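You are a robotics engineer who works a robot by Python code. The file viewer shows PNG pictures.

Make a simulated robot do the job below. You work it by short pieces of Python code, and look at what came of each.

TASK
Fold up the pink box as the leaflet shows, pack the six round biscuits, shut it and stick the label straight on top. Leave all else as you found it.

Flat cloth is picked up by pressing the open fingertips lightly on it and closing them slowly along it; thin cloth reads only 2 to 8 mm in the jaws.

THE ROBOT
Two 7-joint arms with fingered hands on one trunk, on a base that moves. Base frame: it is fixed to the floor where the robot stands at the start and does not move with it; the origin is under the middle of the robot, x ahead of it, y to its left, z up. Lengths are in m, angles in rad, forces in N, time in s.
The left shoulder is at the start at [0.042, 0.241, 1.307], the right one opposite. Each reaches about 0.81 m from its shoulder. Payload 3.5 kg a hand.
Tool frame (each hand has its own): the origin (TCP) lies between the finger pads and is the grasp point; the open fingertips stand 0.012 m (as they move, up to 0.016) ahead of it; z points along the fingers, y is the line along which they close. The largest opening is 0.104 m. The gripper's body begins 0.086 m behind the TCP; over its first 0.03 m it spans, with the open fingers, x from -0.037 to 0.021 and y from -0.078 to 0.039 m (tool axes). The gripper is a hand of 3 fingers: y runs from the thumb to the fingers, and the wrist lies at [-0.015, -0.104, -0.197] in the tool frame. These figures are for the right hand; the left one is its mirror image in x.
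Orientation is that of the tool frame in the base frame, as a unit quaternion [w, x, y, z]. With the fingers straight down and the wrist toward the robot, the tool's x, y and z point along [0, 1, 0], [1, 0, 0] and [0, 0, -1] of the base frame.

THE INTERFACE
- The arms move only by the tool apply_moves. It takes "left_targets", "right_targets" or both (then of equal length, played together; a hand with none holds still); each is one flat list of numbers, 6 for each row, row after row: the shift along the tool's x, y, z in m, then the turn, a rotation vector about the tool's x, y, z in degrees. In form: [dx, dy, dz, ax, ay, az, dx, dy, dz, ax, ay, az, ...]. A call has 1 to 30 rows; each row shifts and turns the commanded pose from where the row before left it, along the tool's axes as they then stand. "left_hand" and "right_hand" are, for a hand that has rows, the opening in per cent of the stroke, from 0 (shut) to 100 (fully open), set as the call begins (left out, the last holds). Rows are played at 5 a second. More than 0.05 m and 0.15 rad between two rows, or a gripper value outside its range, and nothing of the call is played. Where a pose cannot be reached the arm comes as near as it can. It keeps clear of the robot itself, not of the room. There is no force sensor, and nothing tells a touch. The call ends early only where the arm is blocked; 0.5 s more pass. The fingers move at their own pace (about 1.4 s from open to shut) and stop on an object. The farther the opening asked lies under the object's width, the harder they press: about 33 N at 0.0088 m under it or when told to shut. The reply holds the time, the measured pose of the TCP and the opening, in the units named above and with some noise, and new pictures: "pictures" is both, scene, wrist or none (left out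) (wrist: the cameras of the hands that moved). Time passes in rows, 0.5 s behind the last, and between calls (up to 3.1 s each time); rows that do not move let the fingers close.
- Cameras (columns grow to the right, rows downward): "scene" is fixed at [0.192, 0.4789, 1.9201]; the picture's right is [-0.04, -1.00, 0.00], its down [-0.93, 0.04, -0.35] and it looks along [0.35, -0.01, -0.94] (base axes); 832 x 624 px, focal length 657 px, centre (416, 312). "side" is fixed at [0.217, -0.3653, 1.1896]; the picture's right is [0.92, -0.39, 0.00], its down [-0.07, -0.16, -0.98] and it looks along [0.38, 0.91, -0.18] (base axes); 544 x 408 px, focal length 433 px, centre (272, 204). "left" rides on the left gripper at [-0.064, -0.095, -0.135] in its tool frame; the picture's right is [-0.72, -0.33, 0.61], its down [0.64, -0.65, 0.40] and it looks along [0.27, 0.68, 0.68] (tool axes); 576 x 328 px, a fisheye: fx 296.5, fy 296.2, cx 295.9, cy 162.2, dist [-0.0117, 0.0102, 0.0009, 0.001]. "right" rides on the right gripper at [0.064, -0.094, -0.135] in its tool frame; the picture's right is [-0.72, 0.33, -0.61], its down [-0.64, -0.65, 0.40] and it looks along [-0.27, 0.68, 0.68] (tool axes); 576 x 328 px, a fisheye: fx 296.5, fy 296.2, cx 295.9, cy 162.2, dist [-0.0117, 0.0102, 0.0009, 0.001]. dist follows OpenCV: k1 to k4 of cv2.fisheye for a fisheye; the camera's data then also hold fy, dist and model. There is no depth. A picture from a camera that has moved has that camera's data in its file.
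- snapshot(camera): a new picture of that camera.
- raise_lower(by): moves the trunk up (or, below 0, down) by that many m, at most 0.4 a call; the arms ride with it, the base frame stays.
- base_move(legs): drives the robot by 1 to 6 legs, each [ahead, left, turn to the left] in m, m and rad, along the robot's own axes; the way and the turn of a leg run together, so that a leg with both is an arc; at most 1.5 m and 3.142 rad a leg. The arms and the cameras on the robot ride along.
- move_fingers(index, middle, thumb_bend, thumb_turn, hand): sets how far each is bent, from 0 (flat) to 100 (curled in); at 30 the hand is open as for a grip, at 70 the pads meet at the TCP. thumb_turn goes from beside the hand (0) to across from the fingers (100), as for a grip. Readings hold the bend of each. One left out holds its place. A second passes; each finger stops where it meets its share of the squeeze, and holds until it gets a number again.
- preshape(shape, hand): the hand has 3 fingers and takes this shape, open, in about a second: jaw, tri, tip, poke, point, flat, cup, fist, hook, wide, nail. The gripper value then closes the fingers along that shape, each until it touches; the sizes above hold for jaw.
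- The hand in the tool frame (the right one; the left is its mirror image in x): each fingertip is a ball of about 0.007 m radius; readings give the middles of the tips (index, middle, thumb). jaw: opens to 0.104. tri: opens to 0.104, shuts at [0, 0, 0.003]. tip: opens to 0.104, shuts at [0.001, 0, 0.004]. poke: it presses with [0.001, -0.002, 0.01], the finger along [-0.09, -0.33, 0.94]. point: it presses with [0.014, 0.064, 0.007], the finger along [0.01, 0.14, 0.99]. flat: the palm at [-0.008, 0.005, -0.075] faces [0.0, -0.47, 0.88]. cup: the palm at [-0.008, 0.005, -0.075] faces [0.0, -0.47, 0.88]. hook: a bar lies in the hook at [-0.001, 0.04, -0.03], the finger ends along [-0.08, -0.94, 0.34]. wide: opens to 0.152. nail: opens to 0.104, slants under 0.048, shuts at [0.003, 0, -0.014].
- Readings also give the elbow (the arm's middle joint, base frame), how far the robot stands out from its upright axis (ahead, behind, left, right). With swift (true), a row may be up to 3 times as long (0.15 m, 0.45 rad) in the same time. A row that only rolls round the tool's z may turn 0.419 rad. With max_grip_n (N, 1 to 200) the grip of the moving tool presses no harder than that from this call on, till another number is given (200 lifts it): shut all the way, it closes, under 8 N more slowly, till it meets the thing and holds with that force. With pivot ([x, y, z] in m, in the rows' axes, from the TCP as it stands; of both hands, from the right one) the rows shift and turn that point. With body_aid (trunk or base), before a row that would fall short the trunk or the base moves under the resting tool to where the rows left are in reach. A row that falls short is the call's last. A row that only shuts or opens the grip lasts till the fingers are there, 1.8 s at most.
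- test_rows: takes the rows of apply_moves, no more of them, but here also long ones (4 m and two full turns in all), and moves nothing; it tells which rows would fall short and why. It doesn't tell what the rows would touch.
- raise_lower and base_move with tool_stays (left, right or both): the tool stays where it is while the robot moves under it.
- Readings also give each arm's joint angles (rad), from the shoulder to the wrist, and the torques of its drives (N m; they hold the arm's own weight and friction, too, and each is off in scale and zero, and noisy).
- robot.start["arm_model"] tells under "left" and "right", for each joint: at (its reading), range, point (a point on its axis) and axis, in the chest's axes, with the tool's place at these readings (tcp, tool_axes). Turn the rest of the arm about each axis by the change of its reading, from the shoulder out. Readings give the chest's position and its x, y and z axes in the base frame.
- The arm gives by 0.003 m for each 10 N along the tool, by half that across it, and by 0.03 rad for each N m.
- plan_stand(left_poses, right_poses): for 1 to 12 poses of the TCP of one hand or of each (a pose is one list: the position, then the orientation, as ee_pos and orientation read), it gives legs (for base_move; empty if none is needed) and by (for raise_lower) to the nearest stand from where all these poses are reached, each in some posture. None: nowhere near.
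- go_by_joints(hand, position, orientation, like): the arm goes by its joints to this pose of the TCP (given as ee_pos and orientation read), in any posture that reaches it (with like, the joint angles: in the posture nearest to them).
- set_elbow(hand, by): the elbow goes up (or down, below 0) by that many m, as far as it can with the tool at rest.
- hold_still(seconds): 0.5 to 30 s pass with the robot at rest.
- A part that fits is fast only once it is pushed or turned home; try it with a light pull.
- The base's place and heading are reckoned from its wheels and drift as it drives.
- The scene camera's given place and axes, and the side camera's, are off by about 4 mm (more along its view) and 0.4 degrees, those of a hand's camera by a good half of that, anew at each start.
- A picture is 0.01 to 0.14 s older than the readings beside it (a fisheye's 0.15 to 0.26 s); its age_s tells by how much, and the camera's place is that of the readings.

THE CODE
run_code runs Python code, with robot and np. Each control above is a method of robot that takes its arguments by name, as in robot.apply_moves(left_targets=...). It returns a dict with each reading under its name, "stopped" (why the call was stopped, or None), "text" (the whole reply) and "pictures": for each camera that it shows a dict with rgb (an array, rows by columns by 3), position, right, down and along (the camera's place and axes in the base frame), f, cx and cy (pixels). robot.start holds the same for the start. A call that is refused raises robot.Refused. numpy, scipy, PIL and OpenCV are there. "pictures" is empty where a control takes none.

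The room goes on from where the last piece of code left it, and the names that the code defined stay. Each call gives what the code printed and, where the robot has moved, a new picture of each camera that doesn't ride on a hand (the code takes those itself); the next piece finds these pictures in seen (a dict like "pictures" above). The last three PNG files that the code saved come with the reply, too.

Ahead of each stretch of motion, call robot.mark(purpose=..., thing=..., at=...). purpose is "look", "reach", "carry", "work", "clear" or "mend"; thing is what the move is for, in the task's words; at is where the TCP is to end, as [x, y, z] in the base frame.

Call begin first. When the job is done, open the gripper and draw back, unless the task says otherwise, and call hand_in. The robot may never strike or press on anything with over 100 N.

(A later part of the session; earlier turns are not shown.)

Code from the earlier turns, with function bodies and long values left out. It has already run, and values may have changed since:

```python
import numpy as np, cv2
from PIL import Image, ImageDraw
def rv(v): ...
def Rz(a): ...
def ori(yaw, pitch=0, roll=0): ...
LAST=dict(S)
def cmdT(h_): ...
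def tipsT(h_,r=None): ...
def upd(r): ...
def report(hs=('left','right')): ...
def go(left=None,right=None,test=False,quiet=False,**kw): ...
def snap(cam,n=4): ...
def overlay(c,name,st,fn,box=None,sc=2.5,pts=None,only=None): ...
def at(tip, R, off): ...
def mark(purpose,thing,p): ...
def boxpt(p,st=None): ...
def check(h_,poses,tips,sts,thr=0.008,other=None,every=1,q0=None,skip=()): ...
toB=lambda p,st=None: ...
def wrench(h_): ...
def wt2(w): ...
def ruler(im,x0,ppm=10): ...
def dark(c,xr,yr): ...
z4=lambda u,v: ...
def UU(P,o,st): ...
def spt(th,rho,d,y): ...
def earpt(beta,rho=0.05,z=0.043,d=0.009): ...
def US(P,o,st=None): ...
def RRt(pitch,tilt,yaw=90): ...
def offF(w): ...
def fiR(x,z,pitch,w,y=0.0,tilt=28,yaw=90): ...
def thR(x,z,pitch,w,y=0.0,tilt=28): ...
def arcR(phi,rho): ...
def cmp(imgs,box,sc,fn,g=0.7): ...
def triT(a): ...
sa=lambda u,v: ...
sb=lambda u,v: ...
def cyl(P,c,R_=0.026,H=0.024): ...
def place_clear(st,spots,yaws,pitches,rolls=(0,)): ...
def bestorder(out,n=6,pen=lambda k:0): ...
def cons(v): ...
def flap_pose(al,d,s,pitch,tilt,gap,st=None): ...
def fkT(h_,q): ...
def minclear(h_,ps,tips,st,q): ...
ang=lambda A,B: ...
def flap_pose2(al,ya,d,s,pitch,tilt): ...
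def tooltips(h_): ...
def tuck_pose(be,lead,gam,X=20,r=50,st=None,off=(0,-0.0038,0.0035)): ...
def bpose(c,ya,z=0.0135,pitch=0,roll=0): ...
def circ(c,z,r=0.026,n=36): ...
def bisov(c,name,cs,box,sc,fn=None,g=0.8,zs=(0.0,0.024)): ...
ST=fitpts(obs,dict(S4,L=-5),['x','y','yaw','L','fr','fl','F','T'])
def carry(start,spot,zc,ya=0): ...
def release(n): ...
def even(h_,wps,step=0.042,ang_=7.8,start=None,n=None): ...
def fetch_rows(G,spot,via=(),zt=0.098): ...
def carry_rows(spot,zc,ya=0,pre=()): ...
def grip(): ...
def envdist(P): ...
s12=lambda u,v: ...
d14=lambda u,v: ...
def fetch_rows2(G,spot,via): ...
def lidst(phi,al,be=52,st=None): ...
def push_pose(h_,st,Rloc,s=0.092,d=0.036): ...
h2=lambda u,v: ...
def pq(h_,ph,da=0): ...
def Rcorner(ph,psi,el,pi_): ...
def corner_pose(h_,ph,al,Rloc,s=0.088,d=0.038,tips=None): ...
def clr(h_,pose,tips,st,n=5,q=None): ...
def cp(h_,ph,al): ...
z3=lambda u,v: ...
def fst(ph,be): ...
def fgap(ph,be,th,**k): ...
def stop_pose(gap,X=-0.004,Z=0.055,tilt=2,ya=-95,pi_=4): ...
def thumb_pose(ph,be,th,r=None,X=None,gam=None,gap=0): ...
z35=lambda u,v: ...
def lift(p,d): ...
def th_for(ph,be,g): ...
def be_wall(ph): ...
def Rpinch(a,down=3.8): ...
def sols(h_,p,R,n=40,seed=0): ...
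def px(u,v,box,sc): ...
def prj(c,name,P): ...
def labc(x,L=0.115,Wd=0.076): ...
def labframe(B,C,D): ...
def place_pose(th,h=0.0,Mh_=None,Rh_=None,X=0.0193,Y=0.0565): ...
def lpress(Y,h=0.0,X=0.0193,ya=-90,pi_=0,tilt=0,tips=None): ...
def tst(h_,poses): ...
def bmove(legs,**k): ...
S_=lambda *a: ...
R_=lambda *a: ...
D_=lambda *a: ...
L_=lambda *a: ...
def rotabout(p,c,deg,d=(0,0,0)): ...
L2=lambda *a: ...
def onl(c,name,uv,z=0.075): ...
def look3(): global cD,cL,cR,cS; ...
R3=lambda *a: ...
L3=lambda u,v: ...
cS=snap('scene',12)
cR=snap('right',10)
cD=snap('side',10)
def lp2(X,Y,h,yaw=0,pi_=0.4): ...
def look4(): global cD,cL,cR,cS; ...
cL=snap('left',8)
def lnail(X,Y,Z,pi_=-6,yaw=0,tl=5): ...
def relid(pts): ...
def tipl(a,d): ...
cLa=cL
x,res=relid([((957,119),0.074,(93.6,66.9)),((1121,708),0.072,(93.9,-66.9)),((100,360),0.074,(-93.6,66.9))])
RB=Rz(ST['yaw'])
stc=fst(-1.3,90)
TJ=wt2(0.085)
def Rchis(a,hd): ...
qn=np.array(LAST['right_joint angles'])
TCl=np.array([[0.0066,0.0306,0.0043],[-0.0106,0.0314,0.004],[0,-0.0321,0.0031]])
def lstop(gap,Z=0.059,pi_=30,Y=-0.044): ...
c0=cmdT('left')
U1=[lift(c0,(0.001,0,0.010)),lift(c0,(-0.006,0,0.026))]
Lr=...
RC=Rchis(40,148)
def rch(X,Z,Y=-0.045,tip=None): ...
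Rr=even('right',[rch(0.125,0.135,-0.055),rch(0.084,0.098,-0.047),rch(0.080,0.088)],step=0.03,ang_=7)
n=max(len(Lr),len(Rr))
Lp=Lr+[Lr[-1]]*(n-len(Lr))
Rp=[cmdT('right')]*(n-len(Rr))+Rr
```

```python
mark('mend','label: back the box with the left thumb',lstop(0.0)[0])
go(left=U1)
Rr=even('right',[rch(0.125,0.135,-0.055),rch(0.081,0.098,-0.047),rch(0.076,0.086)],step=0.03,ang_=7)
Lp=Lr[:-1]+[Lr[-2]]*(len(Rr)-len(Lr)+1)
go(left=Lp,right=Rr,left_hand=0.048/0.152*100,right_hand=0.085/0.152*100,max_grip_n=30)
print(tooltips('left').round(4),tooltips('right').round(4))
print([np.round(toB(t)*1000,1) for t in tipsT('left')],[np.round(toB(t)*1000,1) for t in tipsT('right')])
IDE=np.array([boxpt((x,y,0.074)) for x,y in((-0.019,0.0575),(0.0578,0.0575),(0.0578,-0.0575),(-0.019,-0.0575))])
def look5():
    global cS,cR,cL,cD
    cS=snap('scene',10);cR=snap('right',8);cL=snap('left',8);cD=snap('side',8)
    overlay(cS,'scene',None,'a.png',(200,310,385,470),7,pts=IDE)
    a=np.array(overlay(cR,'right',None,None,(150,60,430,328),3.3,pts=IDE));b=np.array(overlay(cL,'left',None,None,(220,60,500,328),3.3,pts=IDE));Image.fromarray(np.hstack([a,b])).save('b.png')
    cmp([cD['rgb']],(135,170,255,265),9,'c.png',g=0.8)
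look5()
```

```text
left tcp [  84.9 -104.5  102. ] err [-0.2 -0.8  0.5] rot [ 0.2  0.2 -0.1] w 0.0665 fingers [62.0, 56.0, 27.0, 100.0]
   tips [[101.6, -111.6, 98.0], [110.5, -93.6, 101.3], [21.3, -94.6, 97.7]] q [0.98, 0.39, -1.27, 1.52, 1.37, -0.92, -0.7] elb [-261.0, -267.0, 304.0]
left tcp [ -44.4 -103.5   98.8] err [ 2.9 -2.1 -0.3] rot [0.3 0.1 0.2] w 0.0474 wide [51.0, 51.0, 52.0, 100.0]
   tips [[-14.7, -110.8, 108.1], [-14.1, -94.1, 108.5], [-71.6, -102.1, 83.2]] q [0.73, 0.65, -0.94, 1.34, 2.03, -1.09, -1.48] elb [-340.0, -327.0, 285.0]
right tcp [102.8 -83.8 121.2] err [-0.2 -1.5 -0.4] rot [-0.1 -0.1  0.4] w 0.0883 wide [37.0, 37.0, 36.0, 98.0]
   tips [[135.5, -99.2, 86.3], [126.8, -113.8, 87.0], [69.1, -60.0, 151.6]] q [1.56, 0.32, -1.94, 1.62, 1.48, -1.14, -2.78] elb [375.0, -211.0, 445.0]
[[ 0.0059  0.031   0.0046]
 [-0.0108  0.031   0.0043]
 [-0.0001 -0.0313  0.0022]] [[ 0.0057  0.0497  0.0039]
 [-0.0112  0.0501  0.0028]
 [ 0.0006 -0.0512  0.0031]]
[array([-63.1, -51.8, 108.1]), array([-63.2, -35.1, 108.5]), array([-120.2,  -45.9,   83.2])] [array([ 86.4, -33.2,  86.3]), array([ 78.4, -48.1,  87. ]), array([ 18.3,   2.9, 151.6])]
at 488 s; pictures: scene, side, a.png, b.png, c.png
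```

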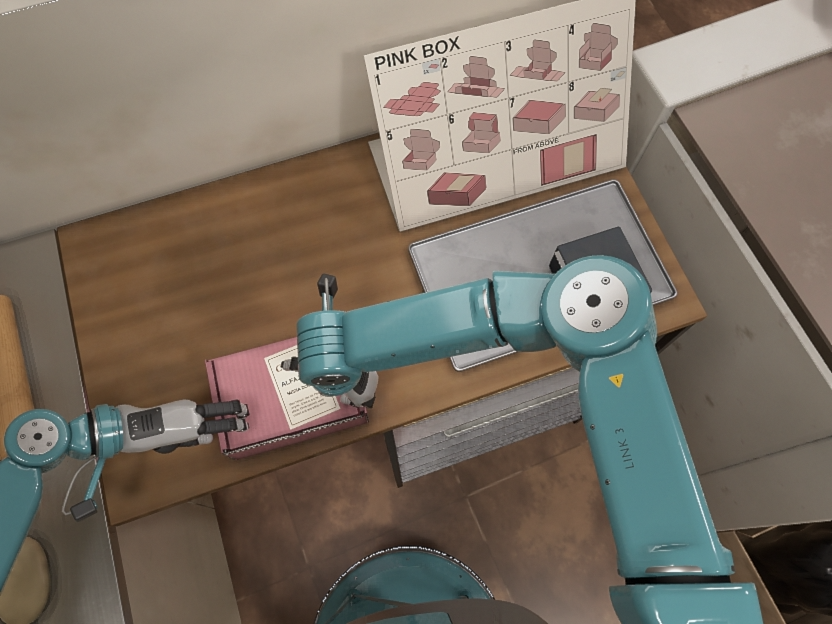

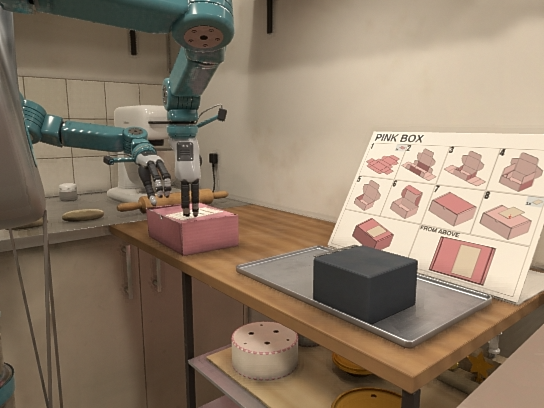

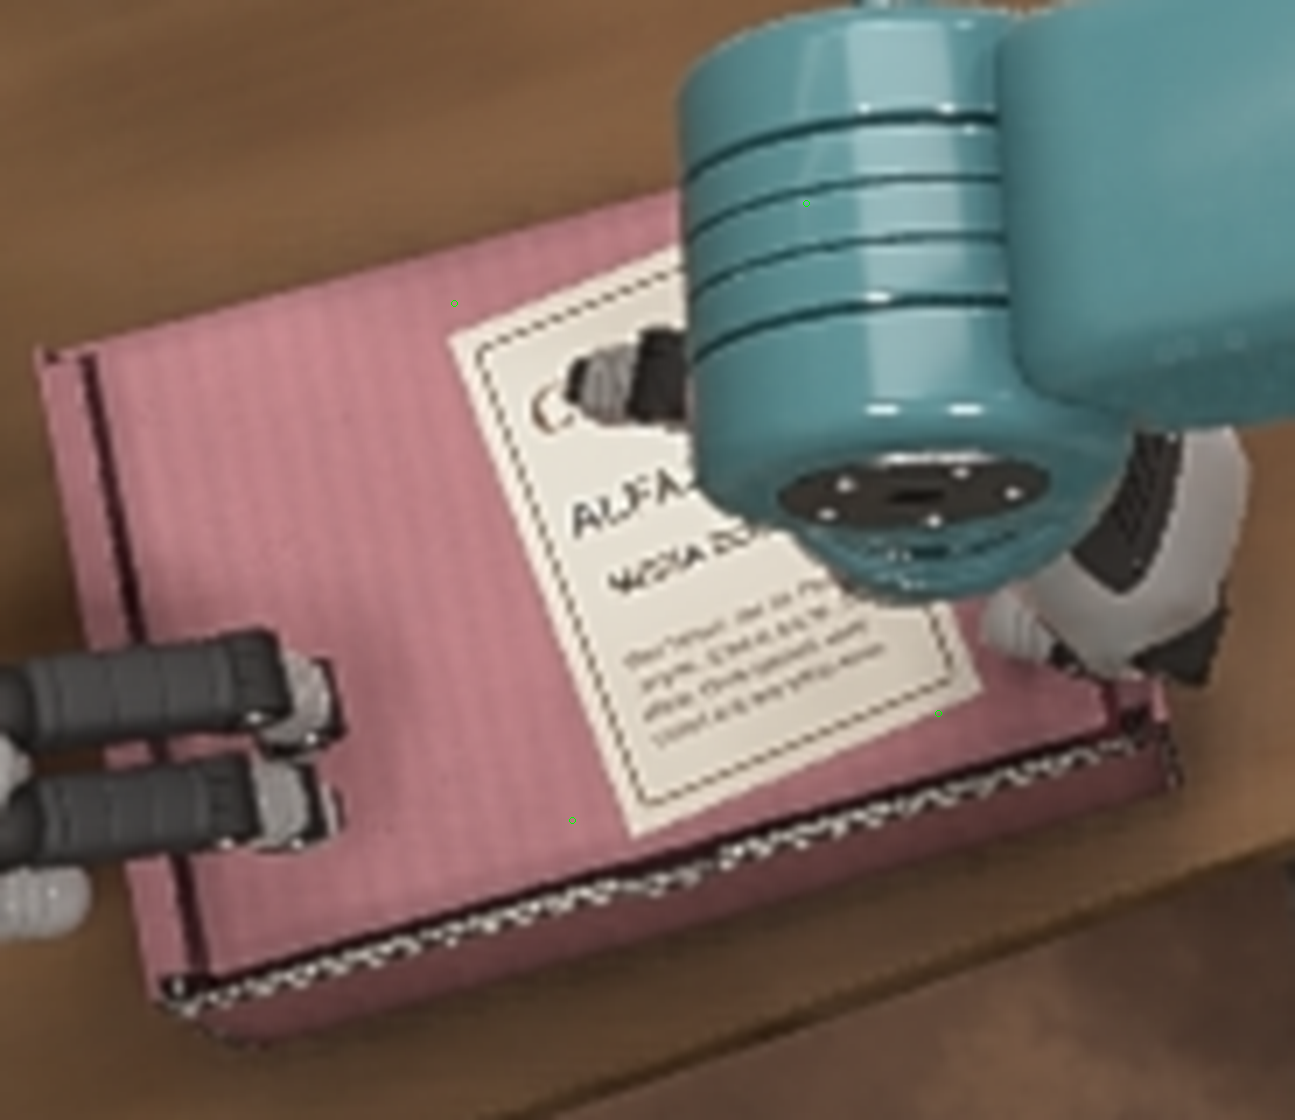

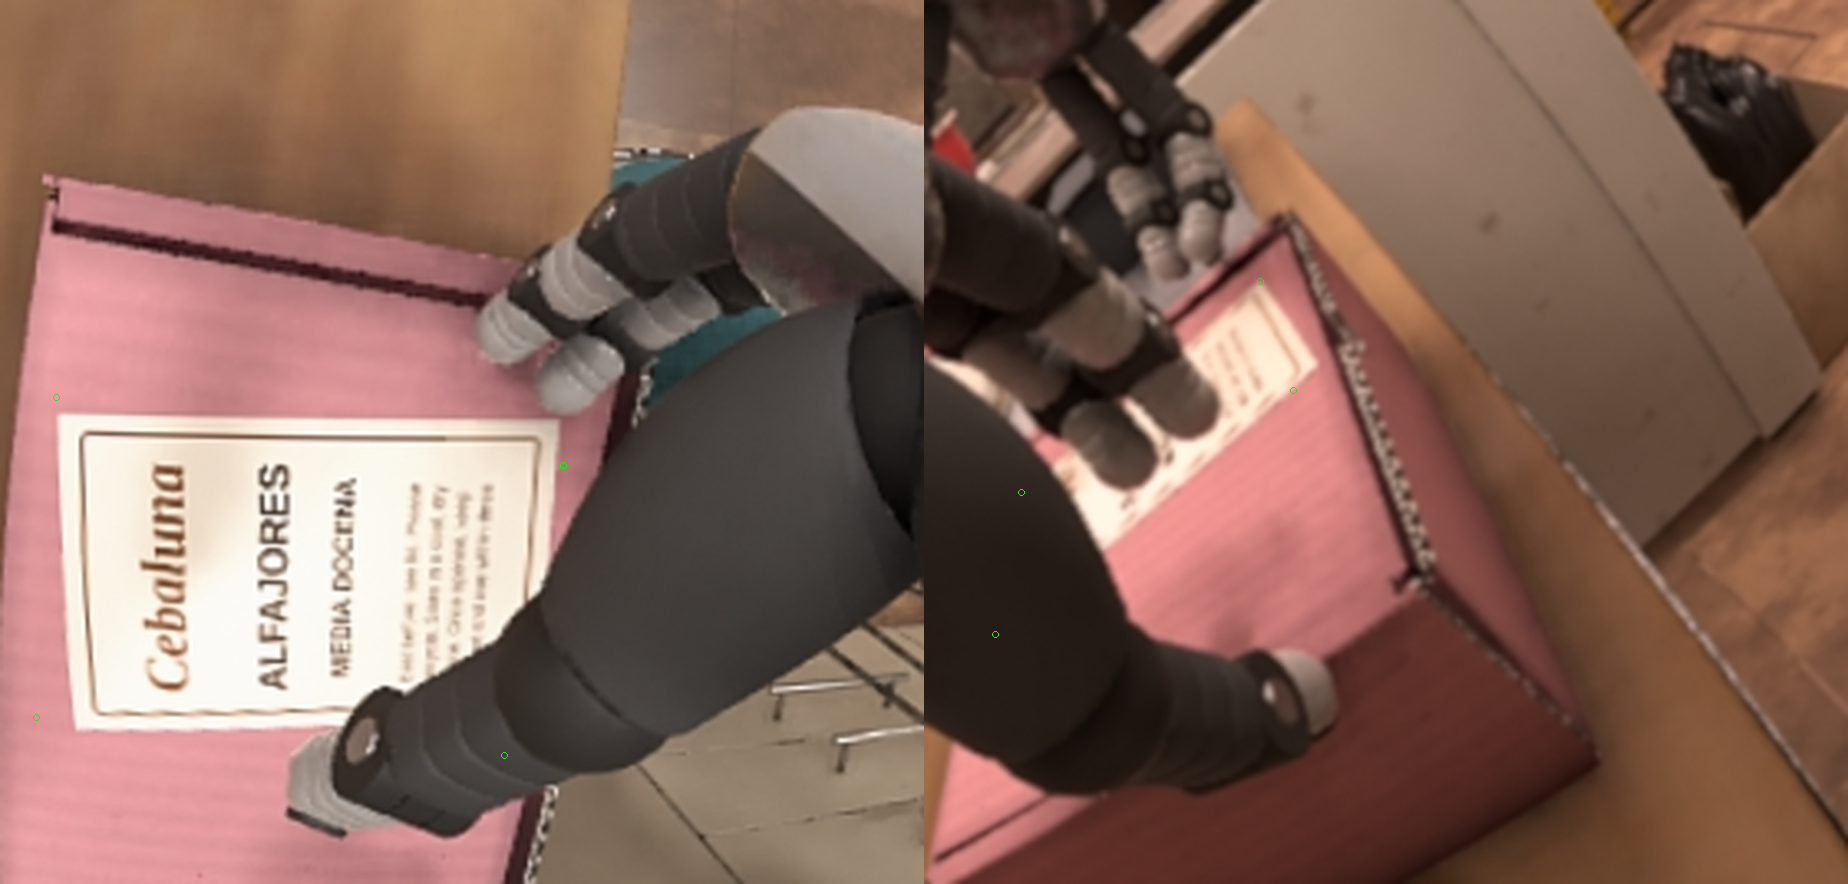

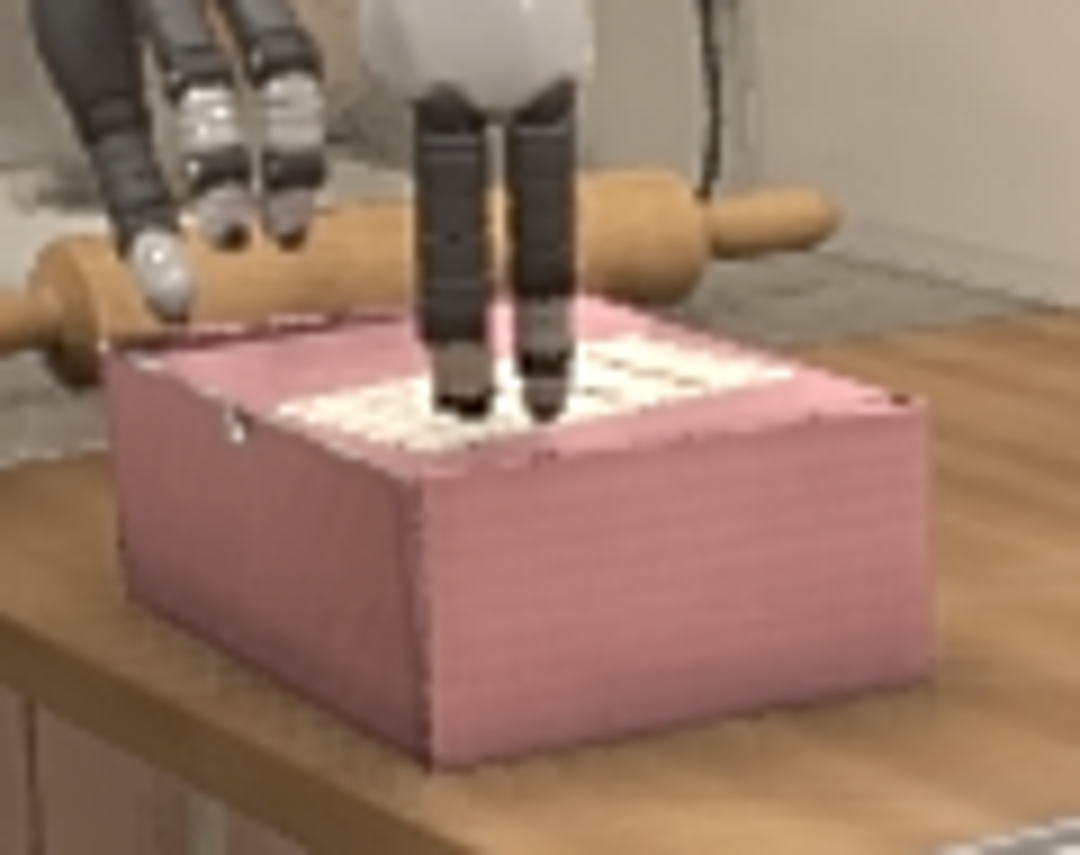

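```python
x,res=relid([((96,356),0.074,(-93.6,66.9)),((1110,712),0.072,(93.9,-66.9)),((212,975),0.072,(-93.9,-66.9))]);print(x,res)
ST['x'],ST['y'],ST['yaw']=x[0]*1000,x[1]*1000,x[2];RB=Rz(ST['yaw']);stc=fst(-1.3,90)
TR=tooltips('right');hd=RB@Rz(148)@np.array([1,0,0])
for s in(7,-7):
    R_c=rv(np.radians(s)*hd)@Rchis(40,148);d=R_c@(TR[0]-TR[1]);print(s,d.round(4))
    if d[2]>0.001: RC=R_c
def rch(X,Z,Y=-0.043): return at(boxpt((X,Y,Z)),RC,TR[1])
Lq=[lstop(0.009,0.070,28),lstop(0.007,0.061),lstop(0.003),lstop(0.001)]
Rq=[rch(0.0755,0.085),rch(0.075,0.082),rch(0.0745,0.079),rch(0.074,0.077)]+[rch(x,0.077) for x in(0.071,0.068,0.065,0.062)]
Lq+=[Lq[-1]]*4
print(tst('right',Rq+[rch(0.045,0.077)]))
mark('mend','label: push it straight by its edge',Rq[-1][0])
go(left=Lq,right=Rq)
print(wrench('left')[0],wrench('right')[0],[np.round(toB(t)*1000,1) for t in tipsT('left')],[np.round(toB(t)*1000,1) for t in tipsT('right')])
IDE=np.array([boxpt((x,y,0.074)) for x,y in((-0.019,0.0575),(0.0578,0.0575),(0.0578,-0.0575),(-0.019,-0.0575))])
look5();cRa=cR
```

```text
[ 0.0493 -0.0617 -3.1556] [-0.6 -0.1  0.5 -0.4  0.1  0.5]
7 [ 0.0088  0.0142 -0.0026]
-7 [0.0089 0.0144 0.0015]
every row is in reach
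left tcp [ -39.4 -102.6   77.1] err [-0.2 -1.7 -0.6] rot [0.1 0.3 0.2] w 0.0488 wide [51.0, 51.0, 50.0, 100.0]
   tips [[-10.5, -110.0, 88.4], [-9.8, -93.3, 88.7], [-67.6, -101.0, 57.7]] q [0.7, 0.58, -0.91, 1.2, 2.08, -1.14, -1.61] elb [-320.0, -330.0, 272.0]
right tcp [ 88.  -83.9 114.1] err [ 5.  -2.7  1.6] rot [-0.4 -1.1  0.5] w 0.0885 wide [37.0, 36.0, 36.0, 98.0]
   tips [[123.5, -96.2, 80.9], [117.5, -109.8, 77.6], [51.7, -62.9, 143.7]] q [1.56, 0.22, -1.99, 1.63, 1.36, -1.18, -2.62] elb [343.0, -206.0, 445.0]
[ 2.6 -0.4 -0.8] [-9.6  1.3 -6.4] [array([-57.1, -51.5,  88.4]), array([-57.3, -34.8,  88.7]), array([-114.5,  -45.7,   57.7])] [array([ 76. , -30.4,  80.9]), array([ 70.7, -44.3,  77.6]), array([  2.5,  -1.1, 143.7])]
at 490 s; pictures: scene, side, a.png, b.png, c.png
```

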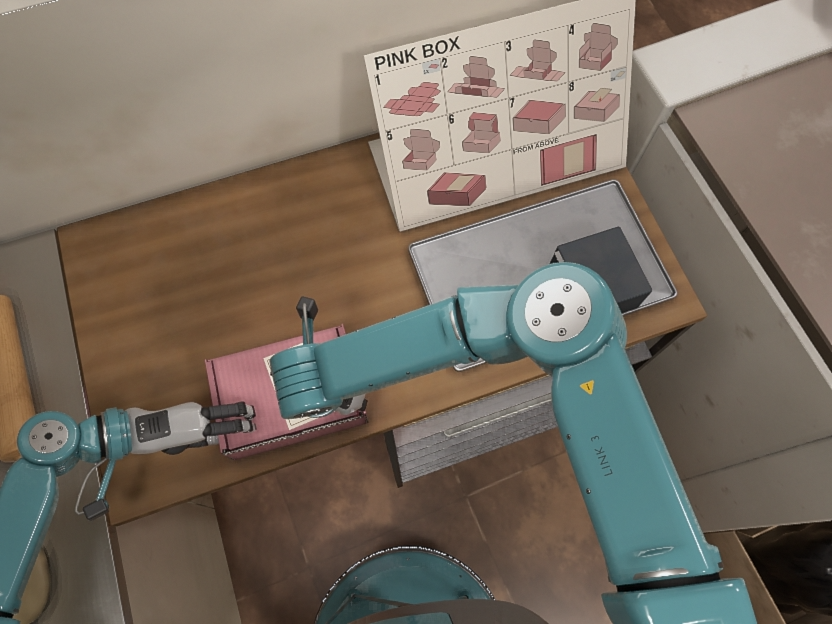

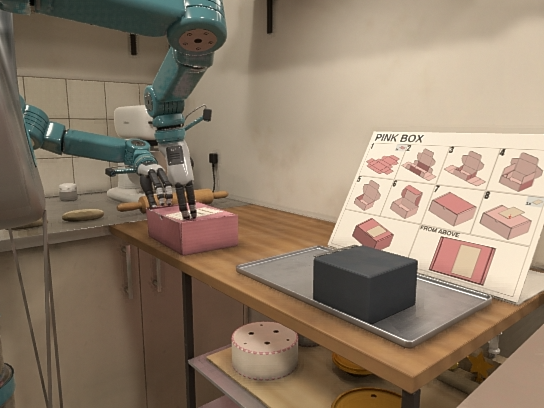

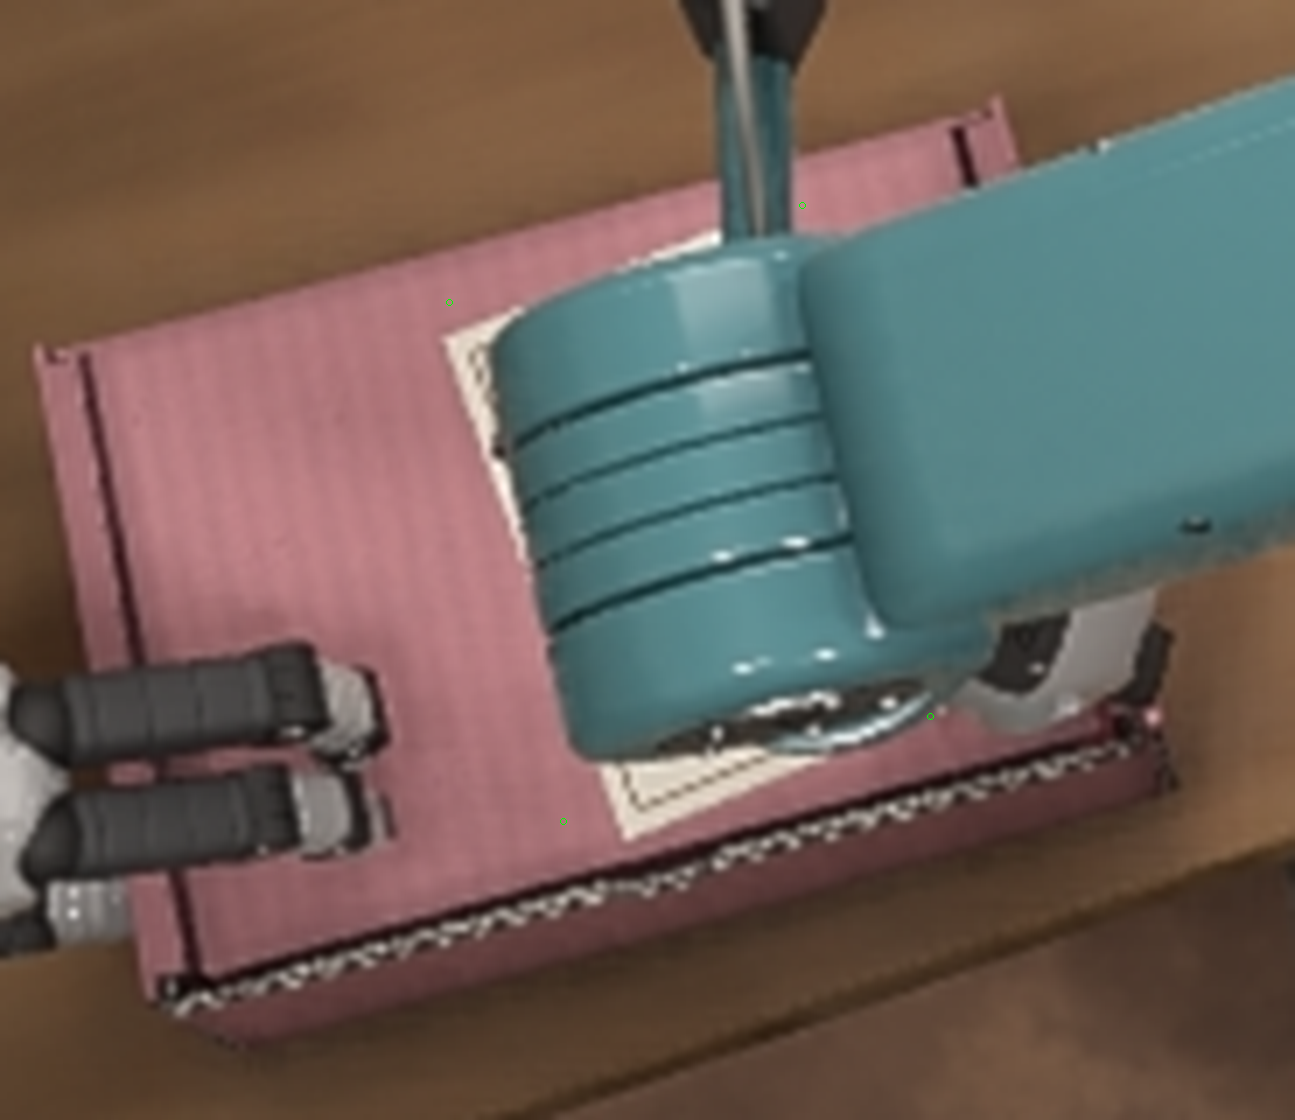

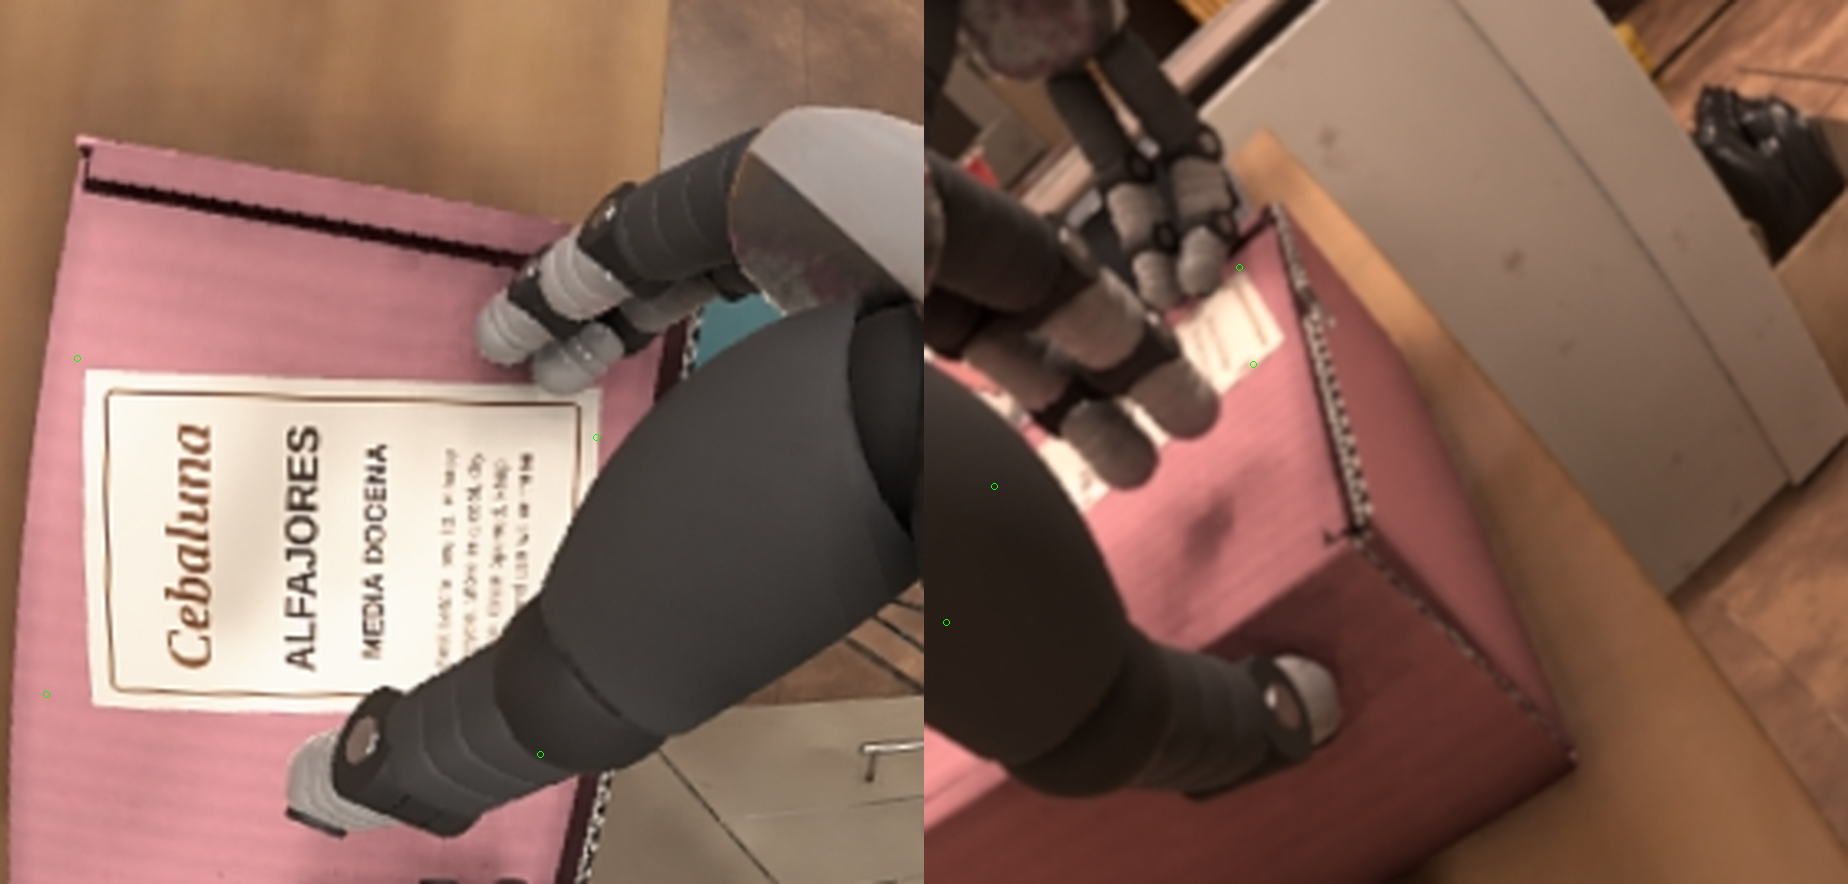

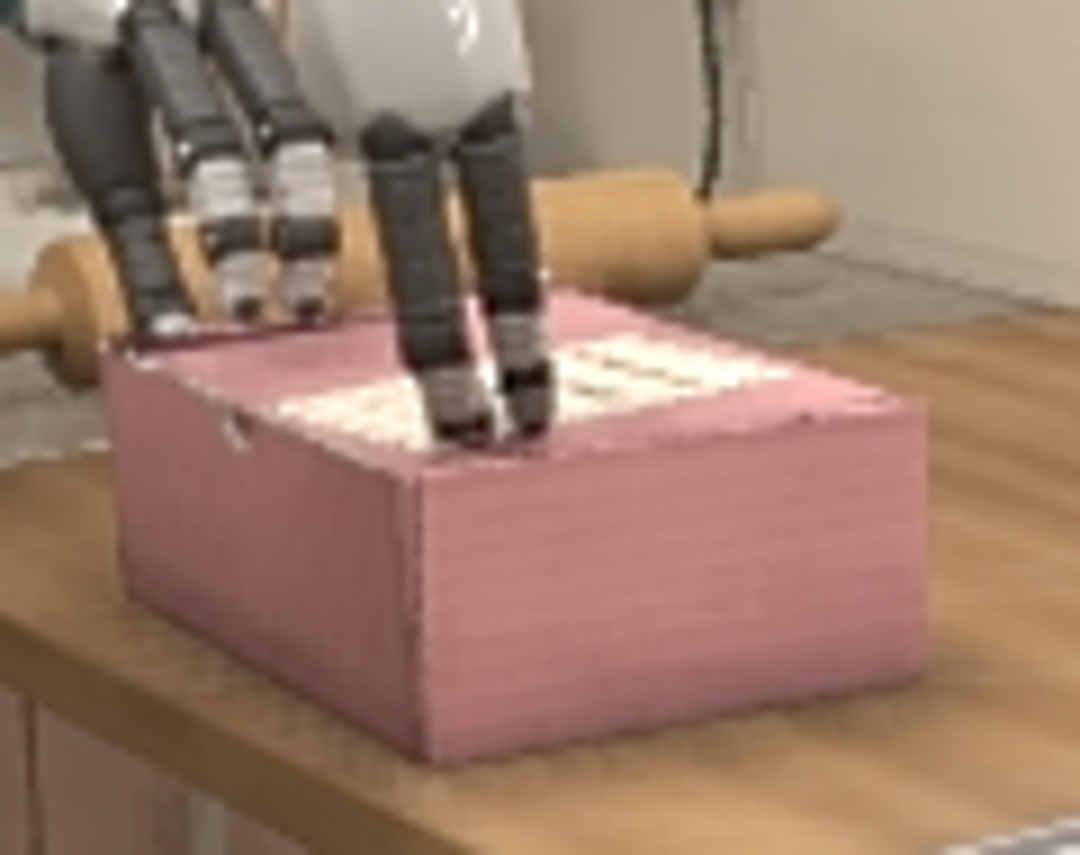

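```python
import inspect
report()
print(wrench('right')[0], wrench('left')[0])
look5()
```

```text
left tcp [ -39.4 -102.6   77.1] err [-0.2 -1.7 -0.6] rot [0.1 0.3 0.2] w 0.0488 wide [51.0, 51.0, 50.0, 100.0]
   tips [[-10.5, -110.0, 88.4], [-9.8, -93.3, 88.7], [-67.6, -101.0, 57.7]] q [0.7, 0.58, -0.91, 1.2, 2.08, -1.14, -1.61] elb [-320.0, -330.0, 272.0]
right tcp [ 88.  -83.9 114.1] err [ 5.  -2.7  1.6] rot [-0.4 -1.1  0.5] w 0.0885 wide [37.0, 36.0, 36.0, 98.0]
   tips [[123.5, -96.2, 80.9], [117.5, -109.8, 77.6], [51.7, -62.9, 143.7]] q [1.56, 0.22, -1.99, 1.63, 1.36, -1.18, -2.62] elb [343.0, -206.0, 445.0]
[-9.6  1.3 -6.4] [ 2.6 -0.4 -0.8]
at 490 s; pictures: a.png, b.png, c.png
```

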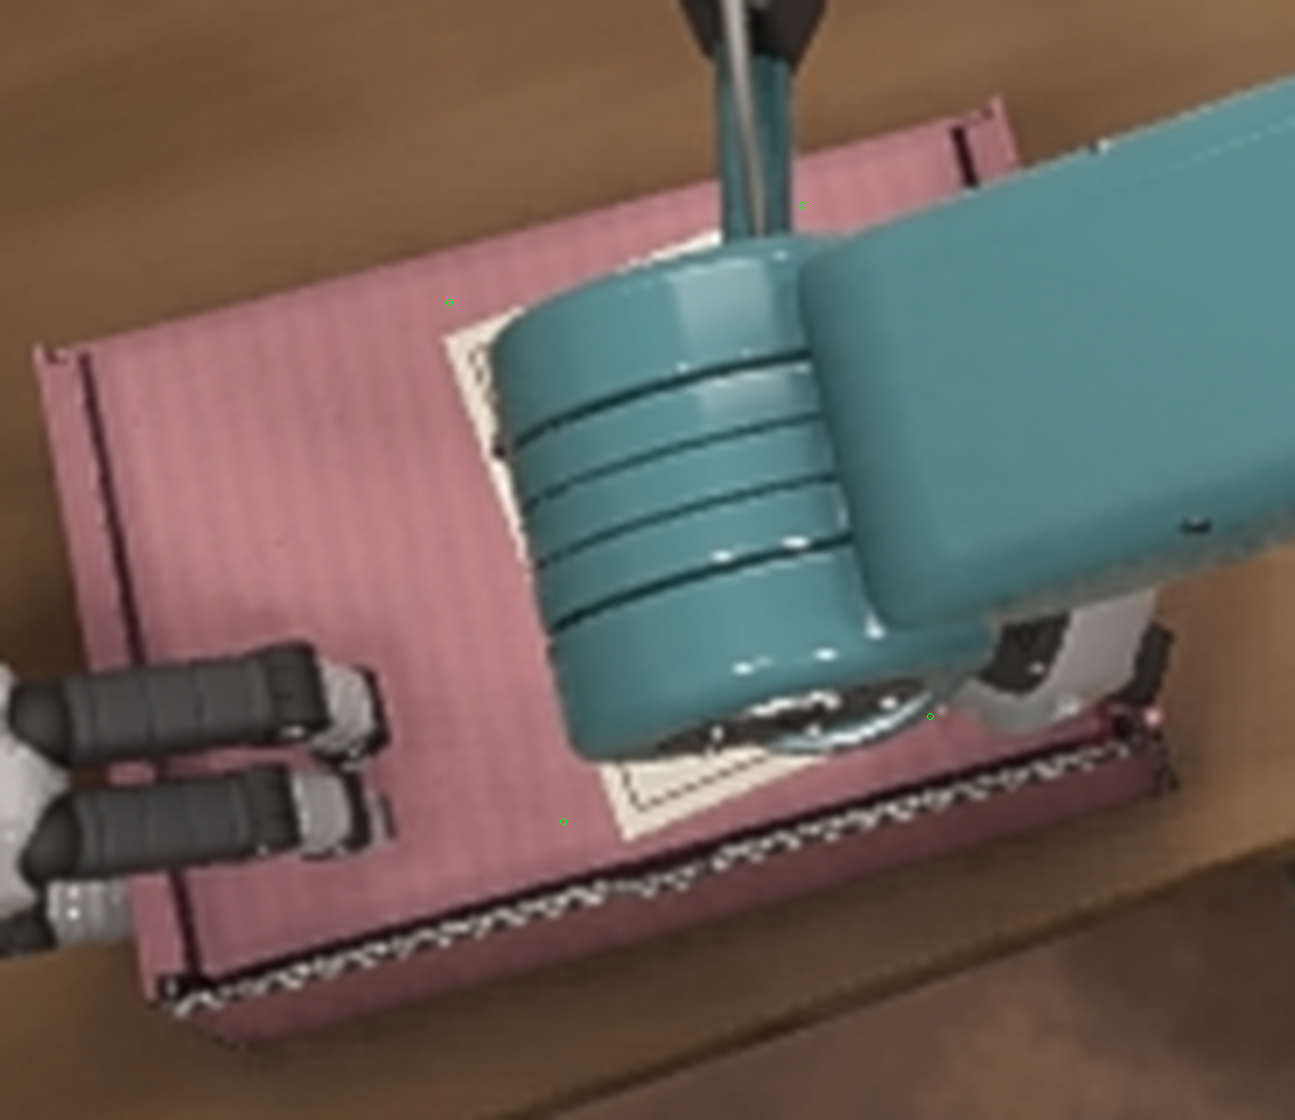

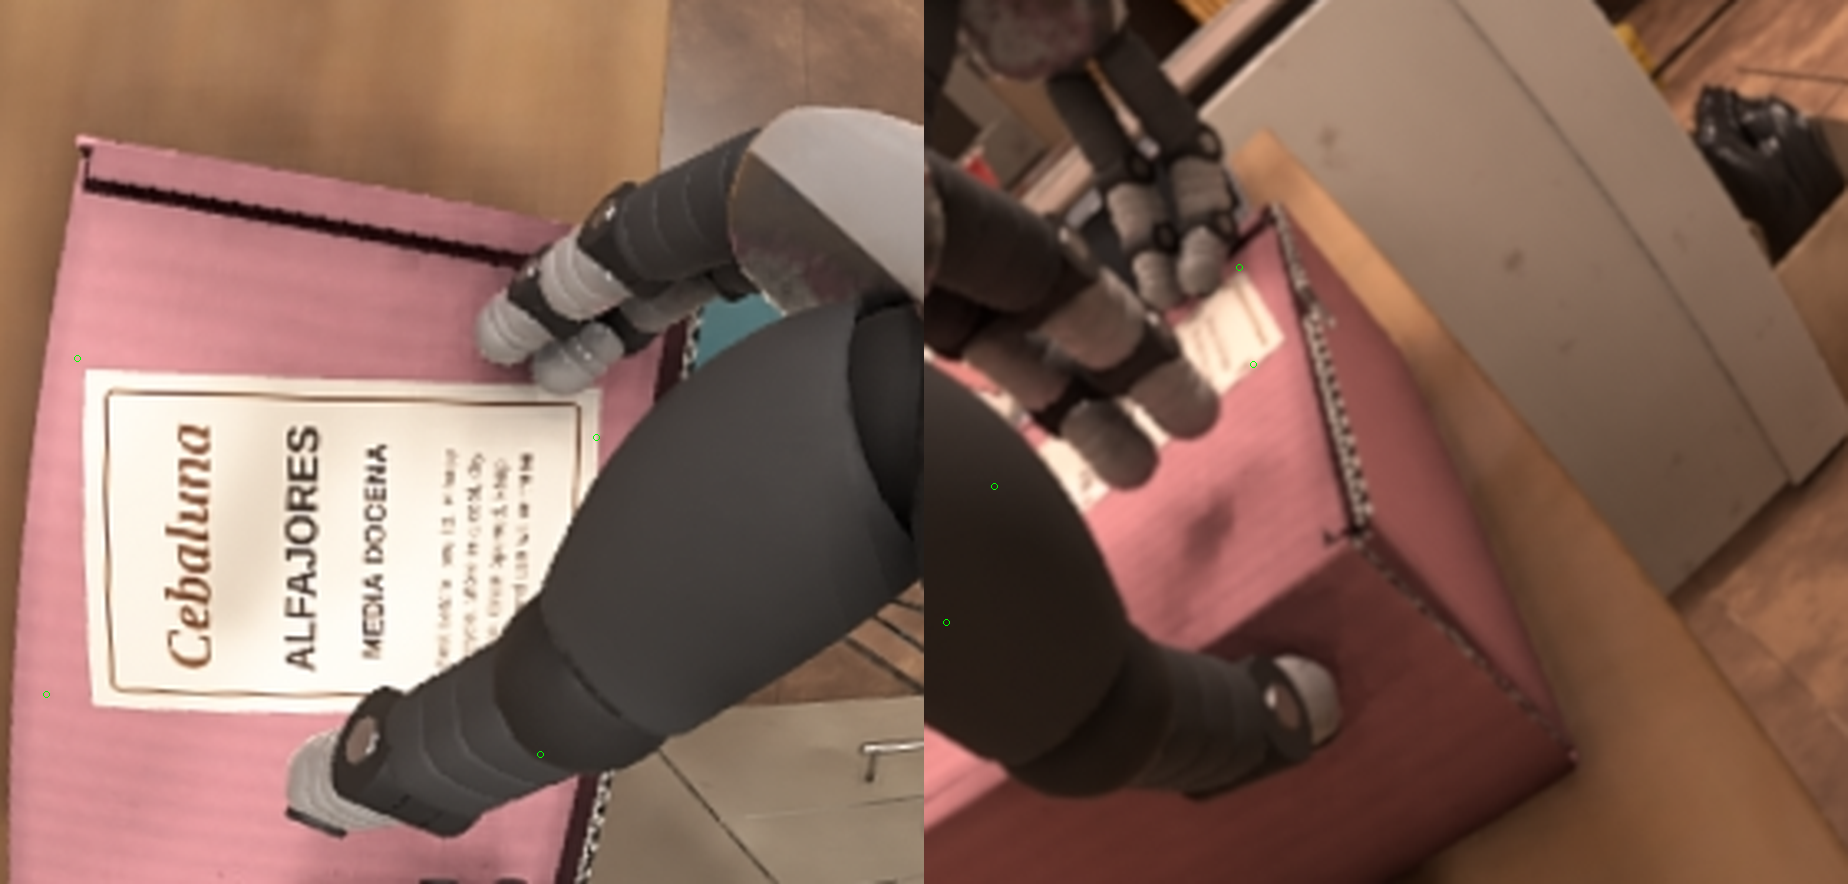

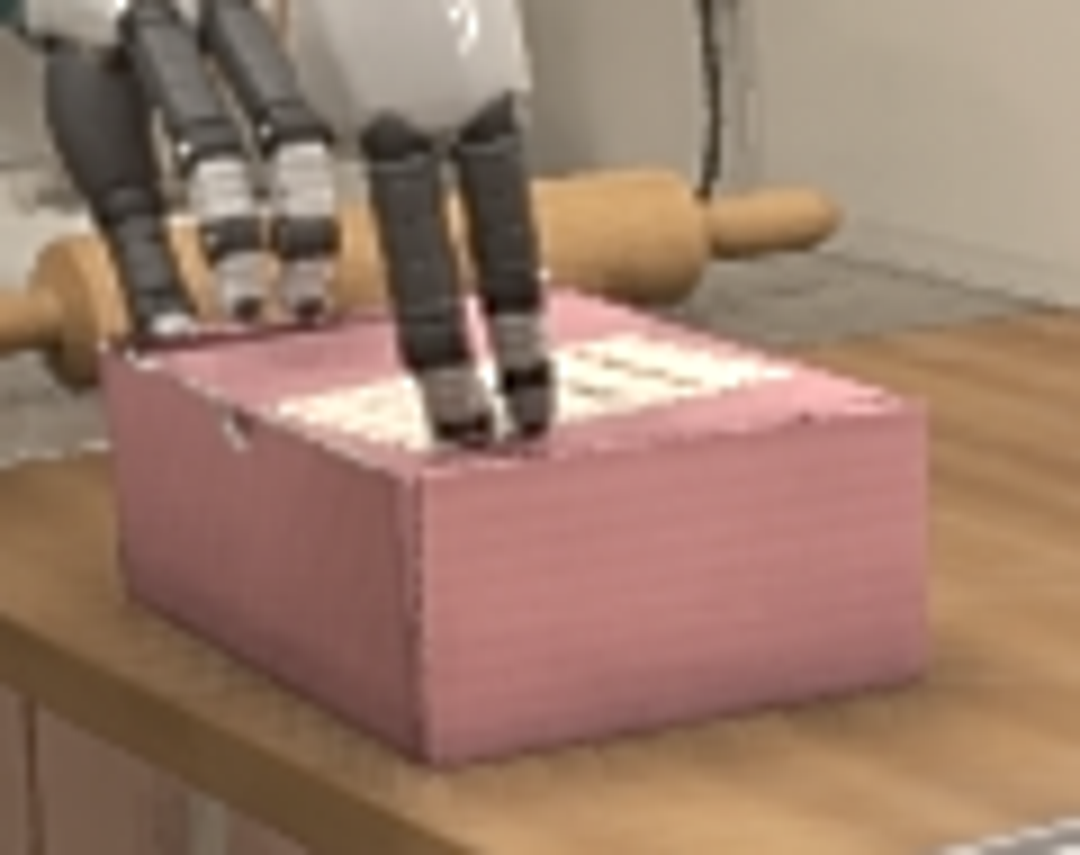

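```python
mark('mend','label',rch(0.057,0.077)[0] if isinstance(rch(0.057,0.077),tuple) else None)
go(right=[rch(0.0595,0.077),rch(0.057,0.077)])
report()
print(wrench('right')[0], wrench('left')[0])
print([np.round(toB(t)*1000,1) for t in tipsT('right')])
look5()
```

```text
right tcp [ 85.2 -84.6 113.3] err [ 7.2 -3.6  0.8] rot [-0.4 -1.6  0.7] w 0.0889 wide [37.0, 36.0, 36.0, 98.0]
   tips [[121.0, -96.8, 80.4], [112.8, -111.4, 76.0], [48.6, -63.6, 142.5]] q [1.56, 0.2, -1.98, 1.61, 1.37, -1.19, -2.63] elb [339.0, -205.0, 444.0]
left tcp [ -39.9 -102.2   77.6] err [-0.7 -1.3 -0.1] rot [0.  0.5 0.1] w 0.0488 wide [51.0, 51.0, 50.0, 100.0]
   tips [[-11.0, -109.7, 88.9], [-10.3, -93.0, 89.1], [-68.1, -100.6, 58.3]] q [0.7, 0.58, -0.91, 1.2, 2.08, -1.14, -1.61] elb [-322.0, -330.0, 270.0]
right tcp [ 85.2 -84.6 113.3] err [ 7.2 -3.6  0.8] rot [-0.4 -1.6  0.7] w 0.0889 wide [37.0, 36.0, 36.0, 98.0]
   tips [[121.0, -96.8, 80.4], [112.8, -111.4, 76.0], [48.6, -63.6, 142.5]] q [1.56, 0.2, -1.98, 1.61, 1.37, -1.19, -2.63] elb [339.0, -205.0, 444.0]
[-12.7   2.2  -7.3] [ 5.4 -0.4 -1.6]
[array([ 73.5, -31.1,  80.4]), array([ 66.1, -46.2,  76. ]), array([ -0.6,  -2. , 142.5])]
at 491 s; pictures: scene, side, a.png, b.png, c.png
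```

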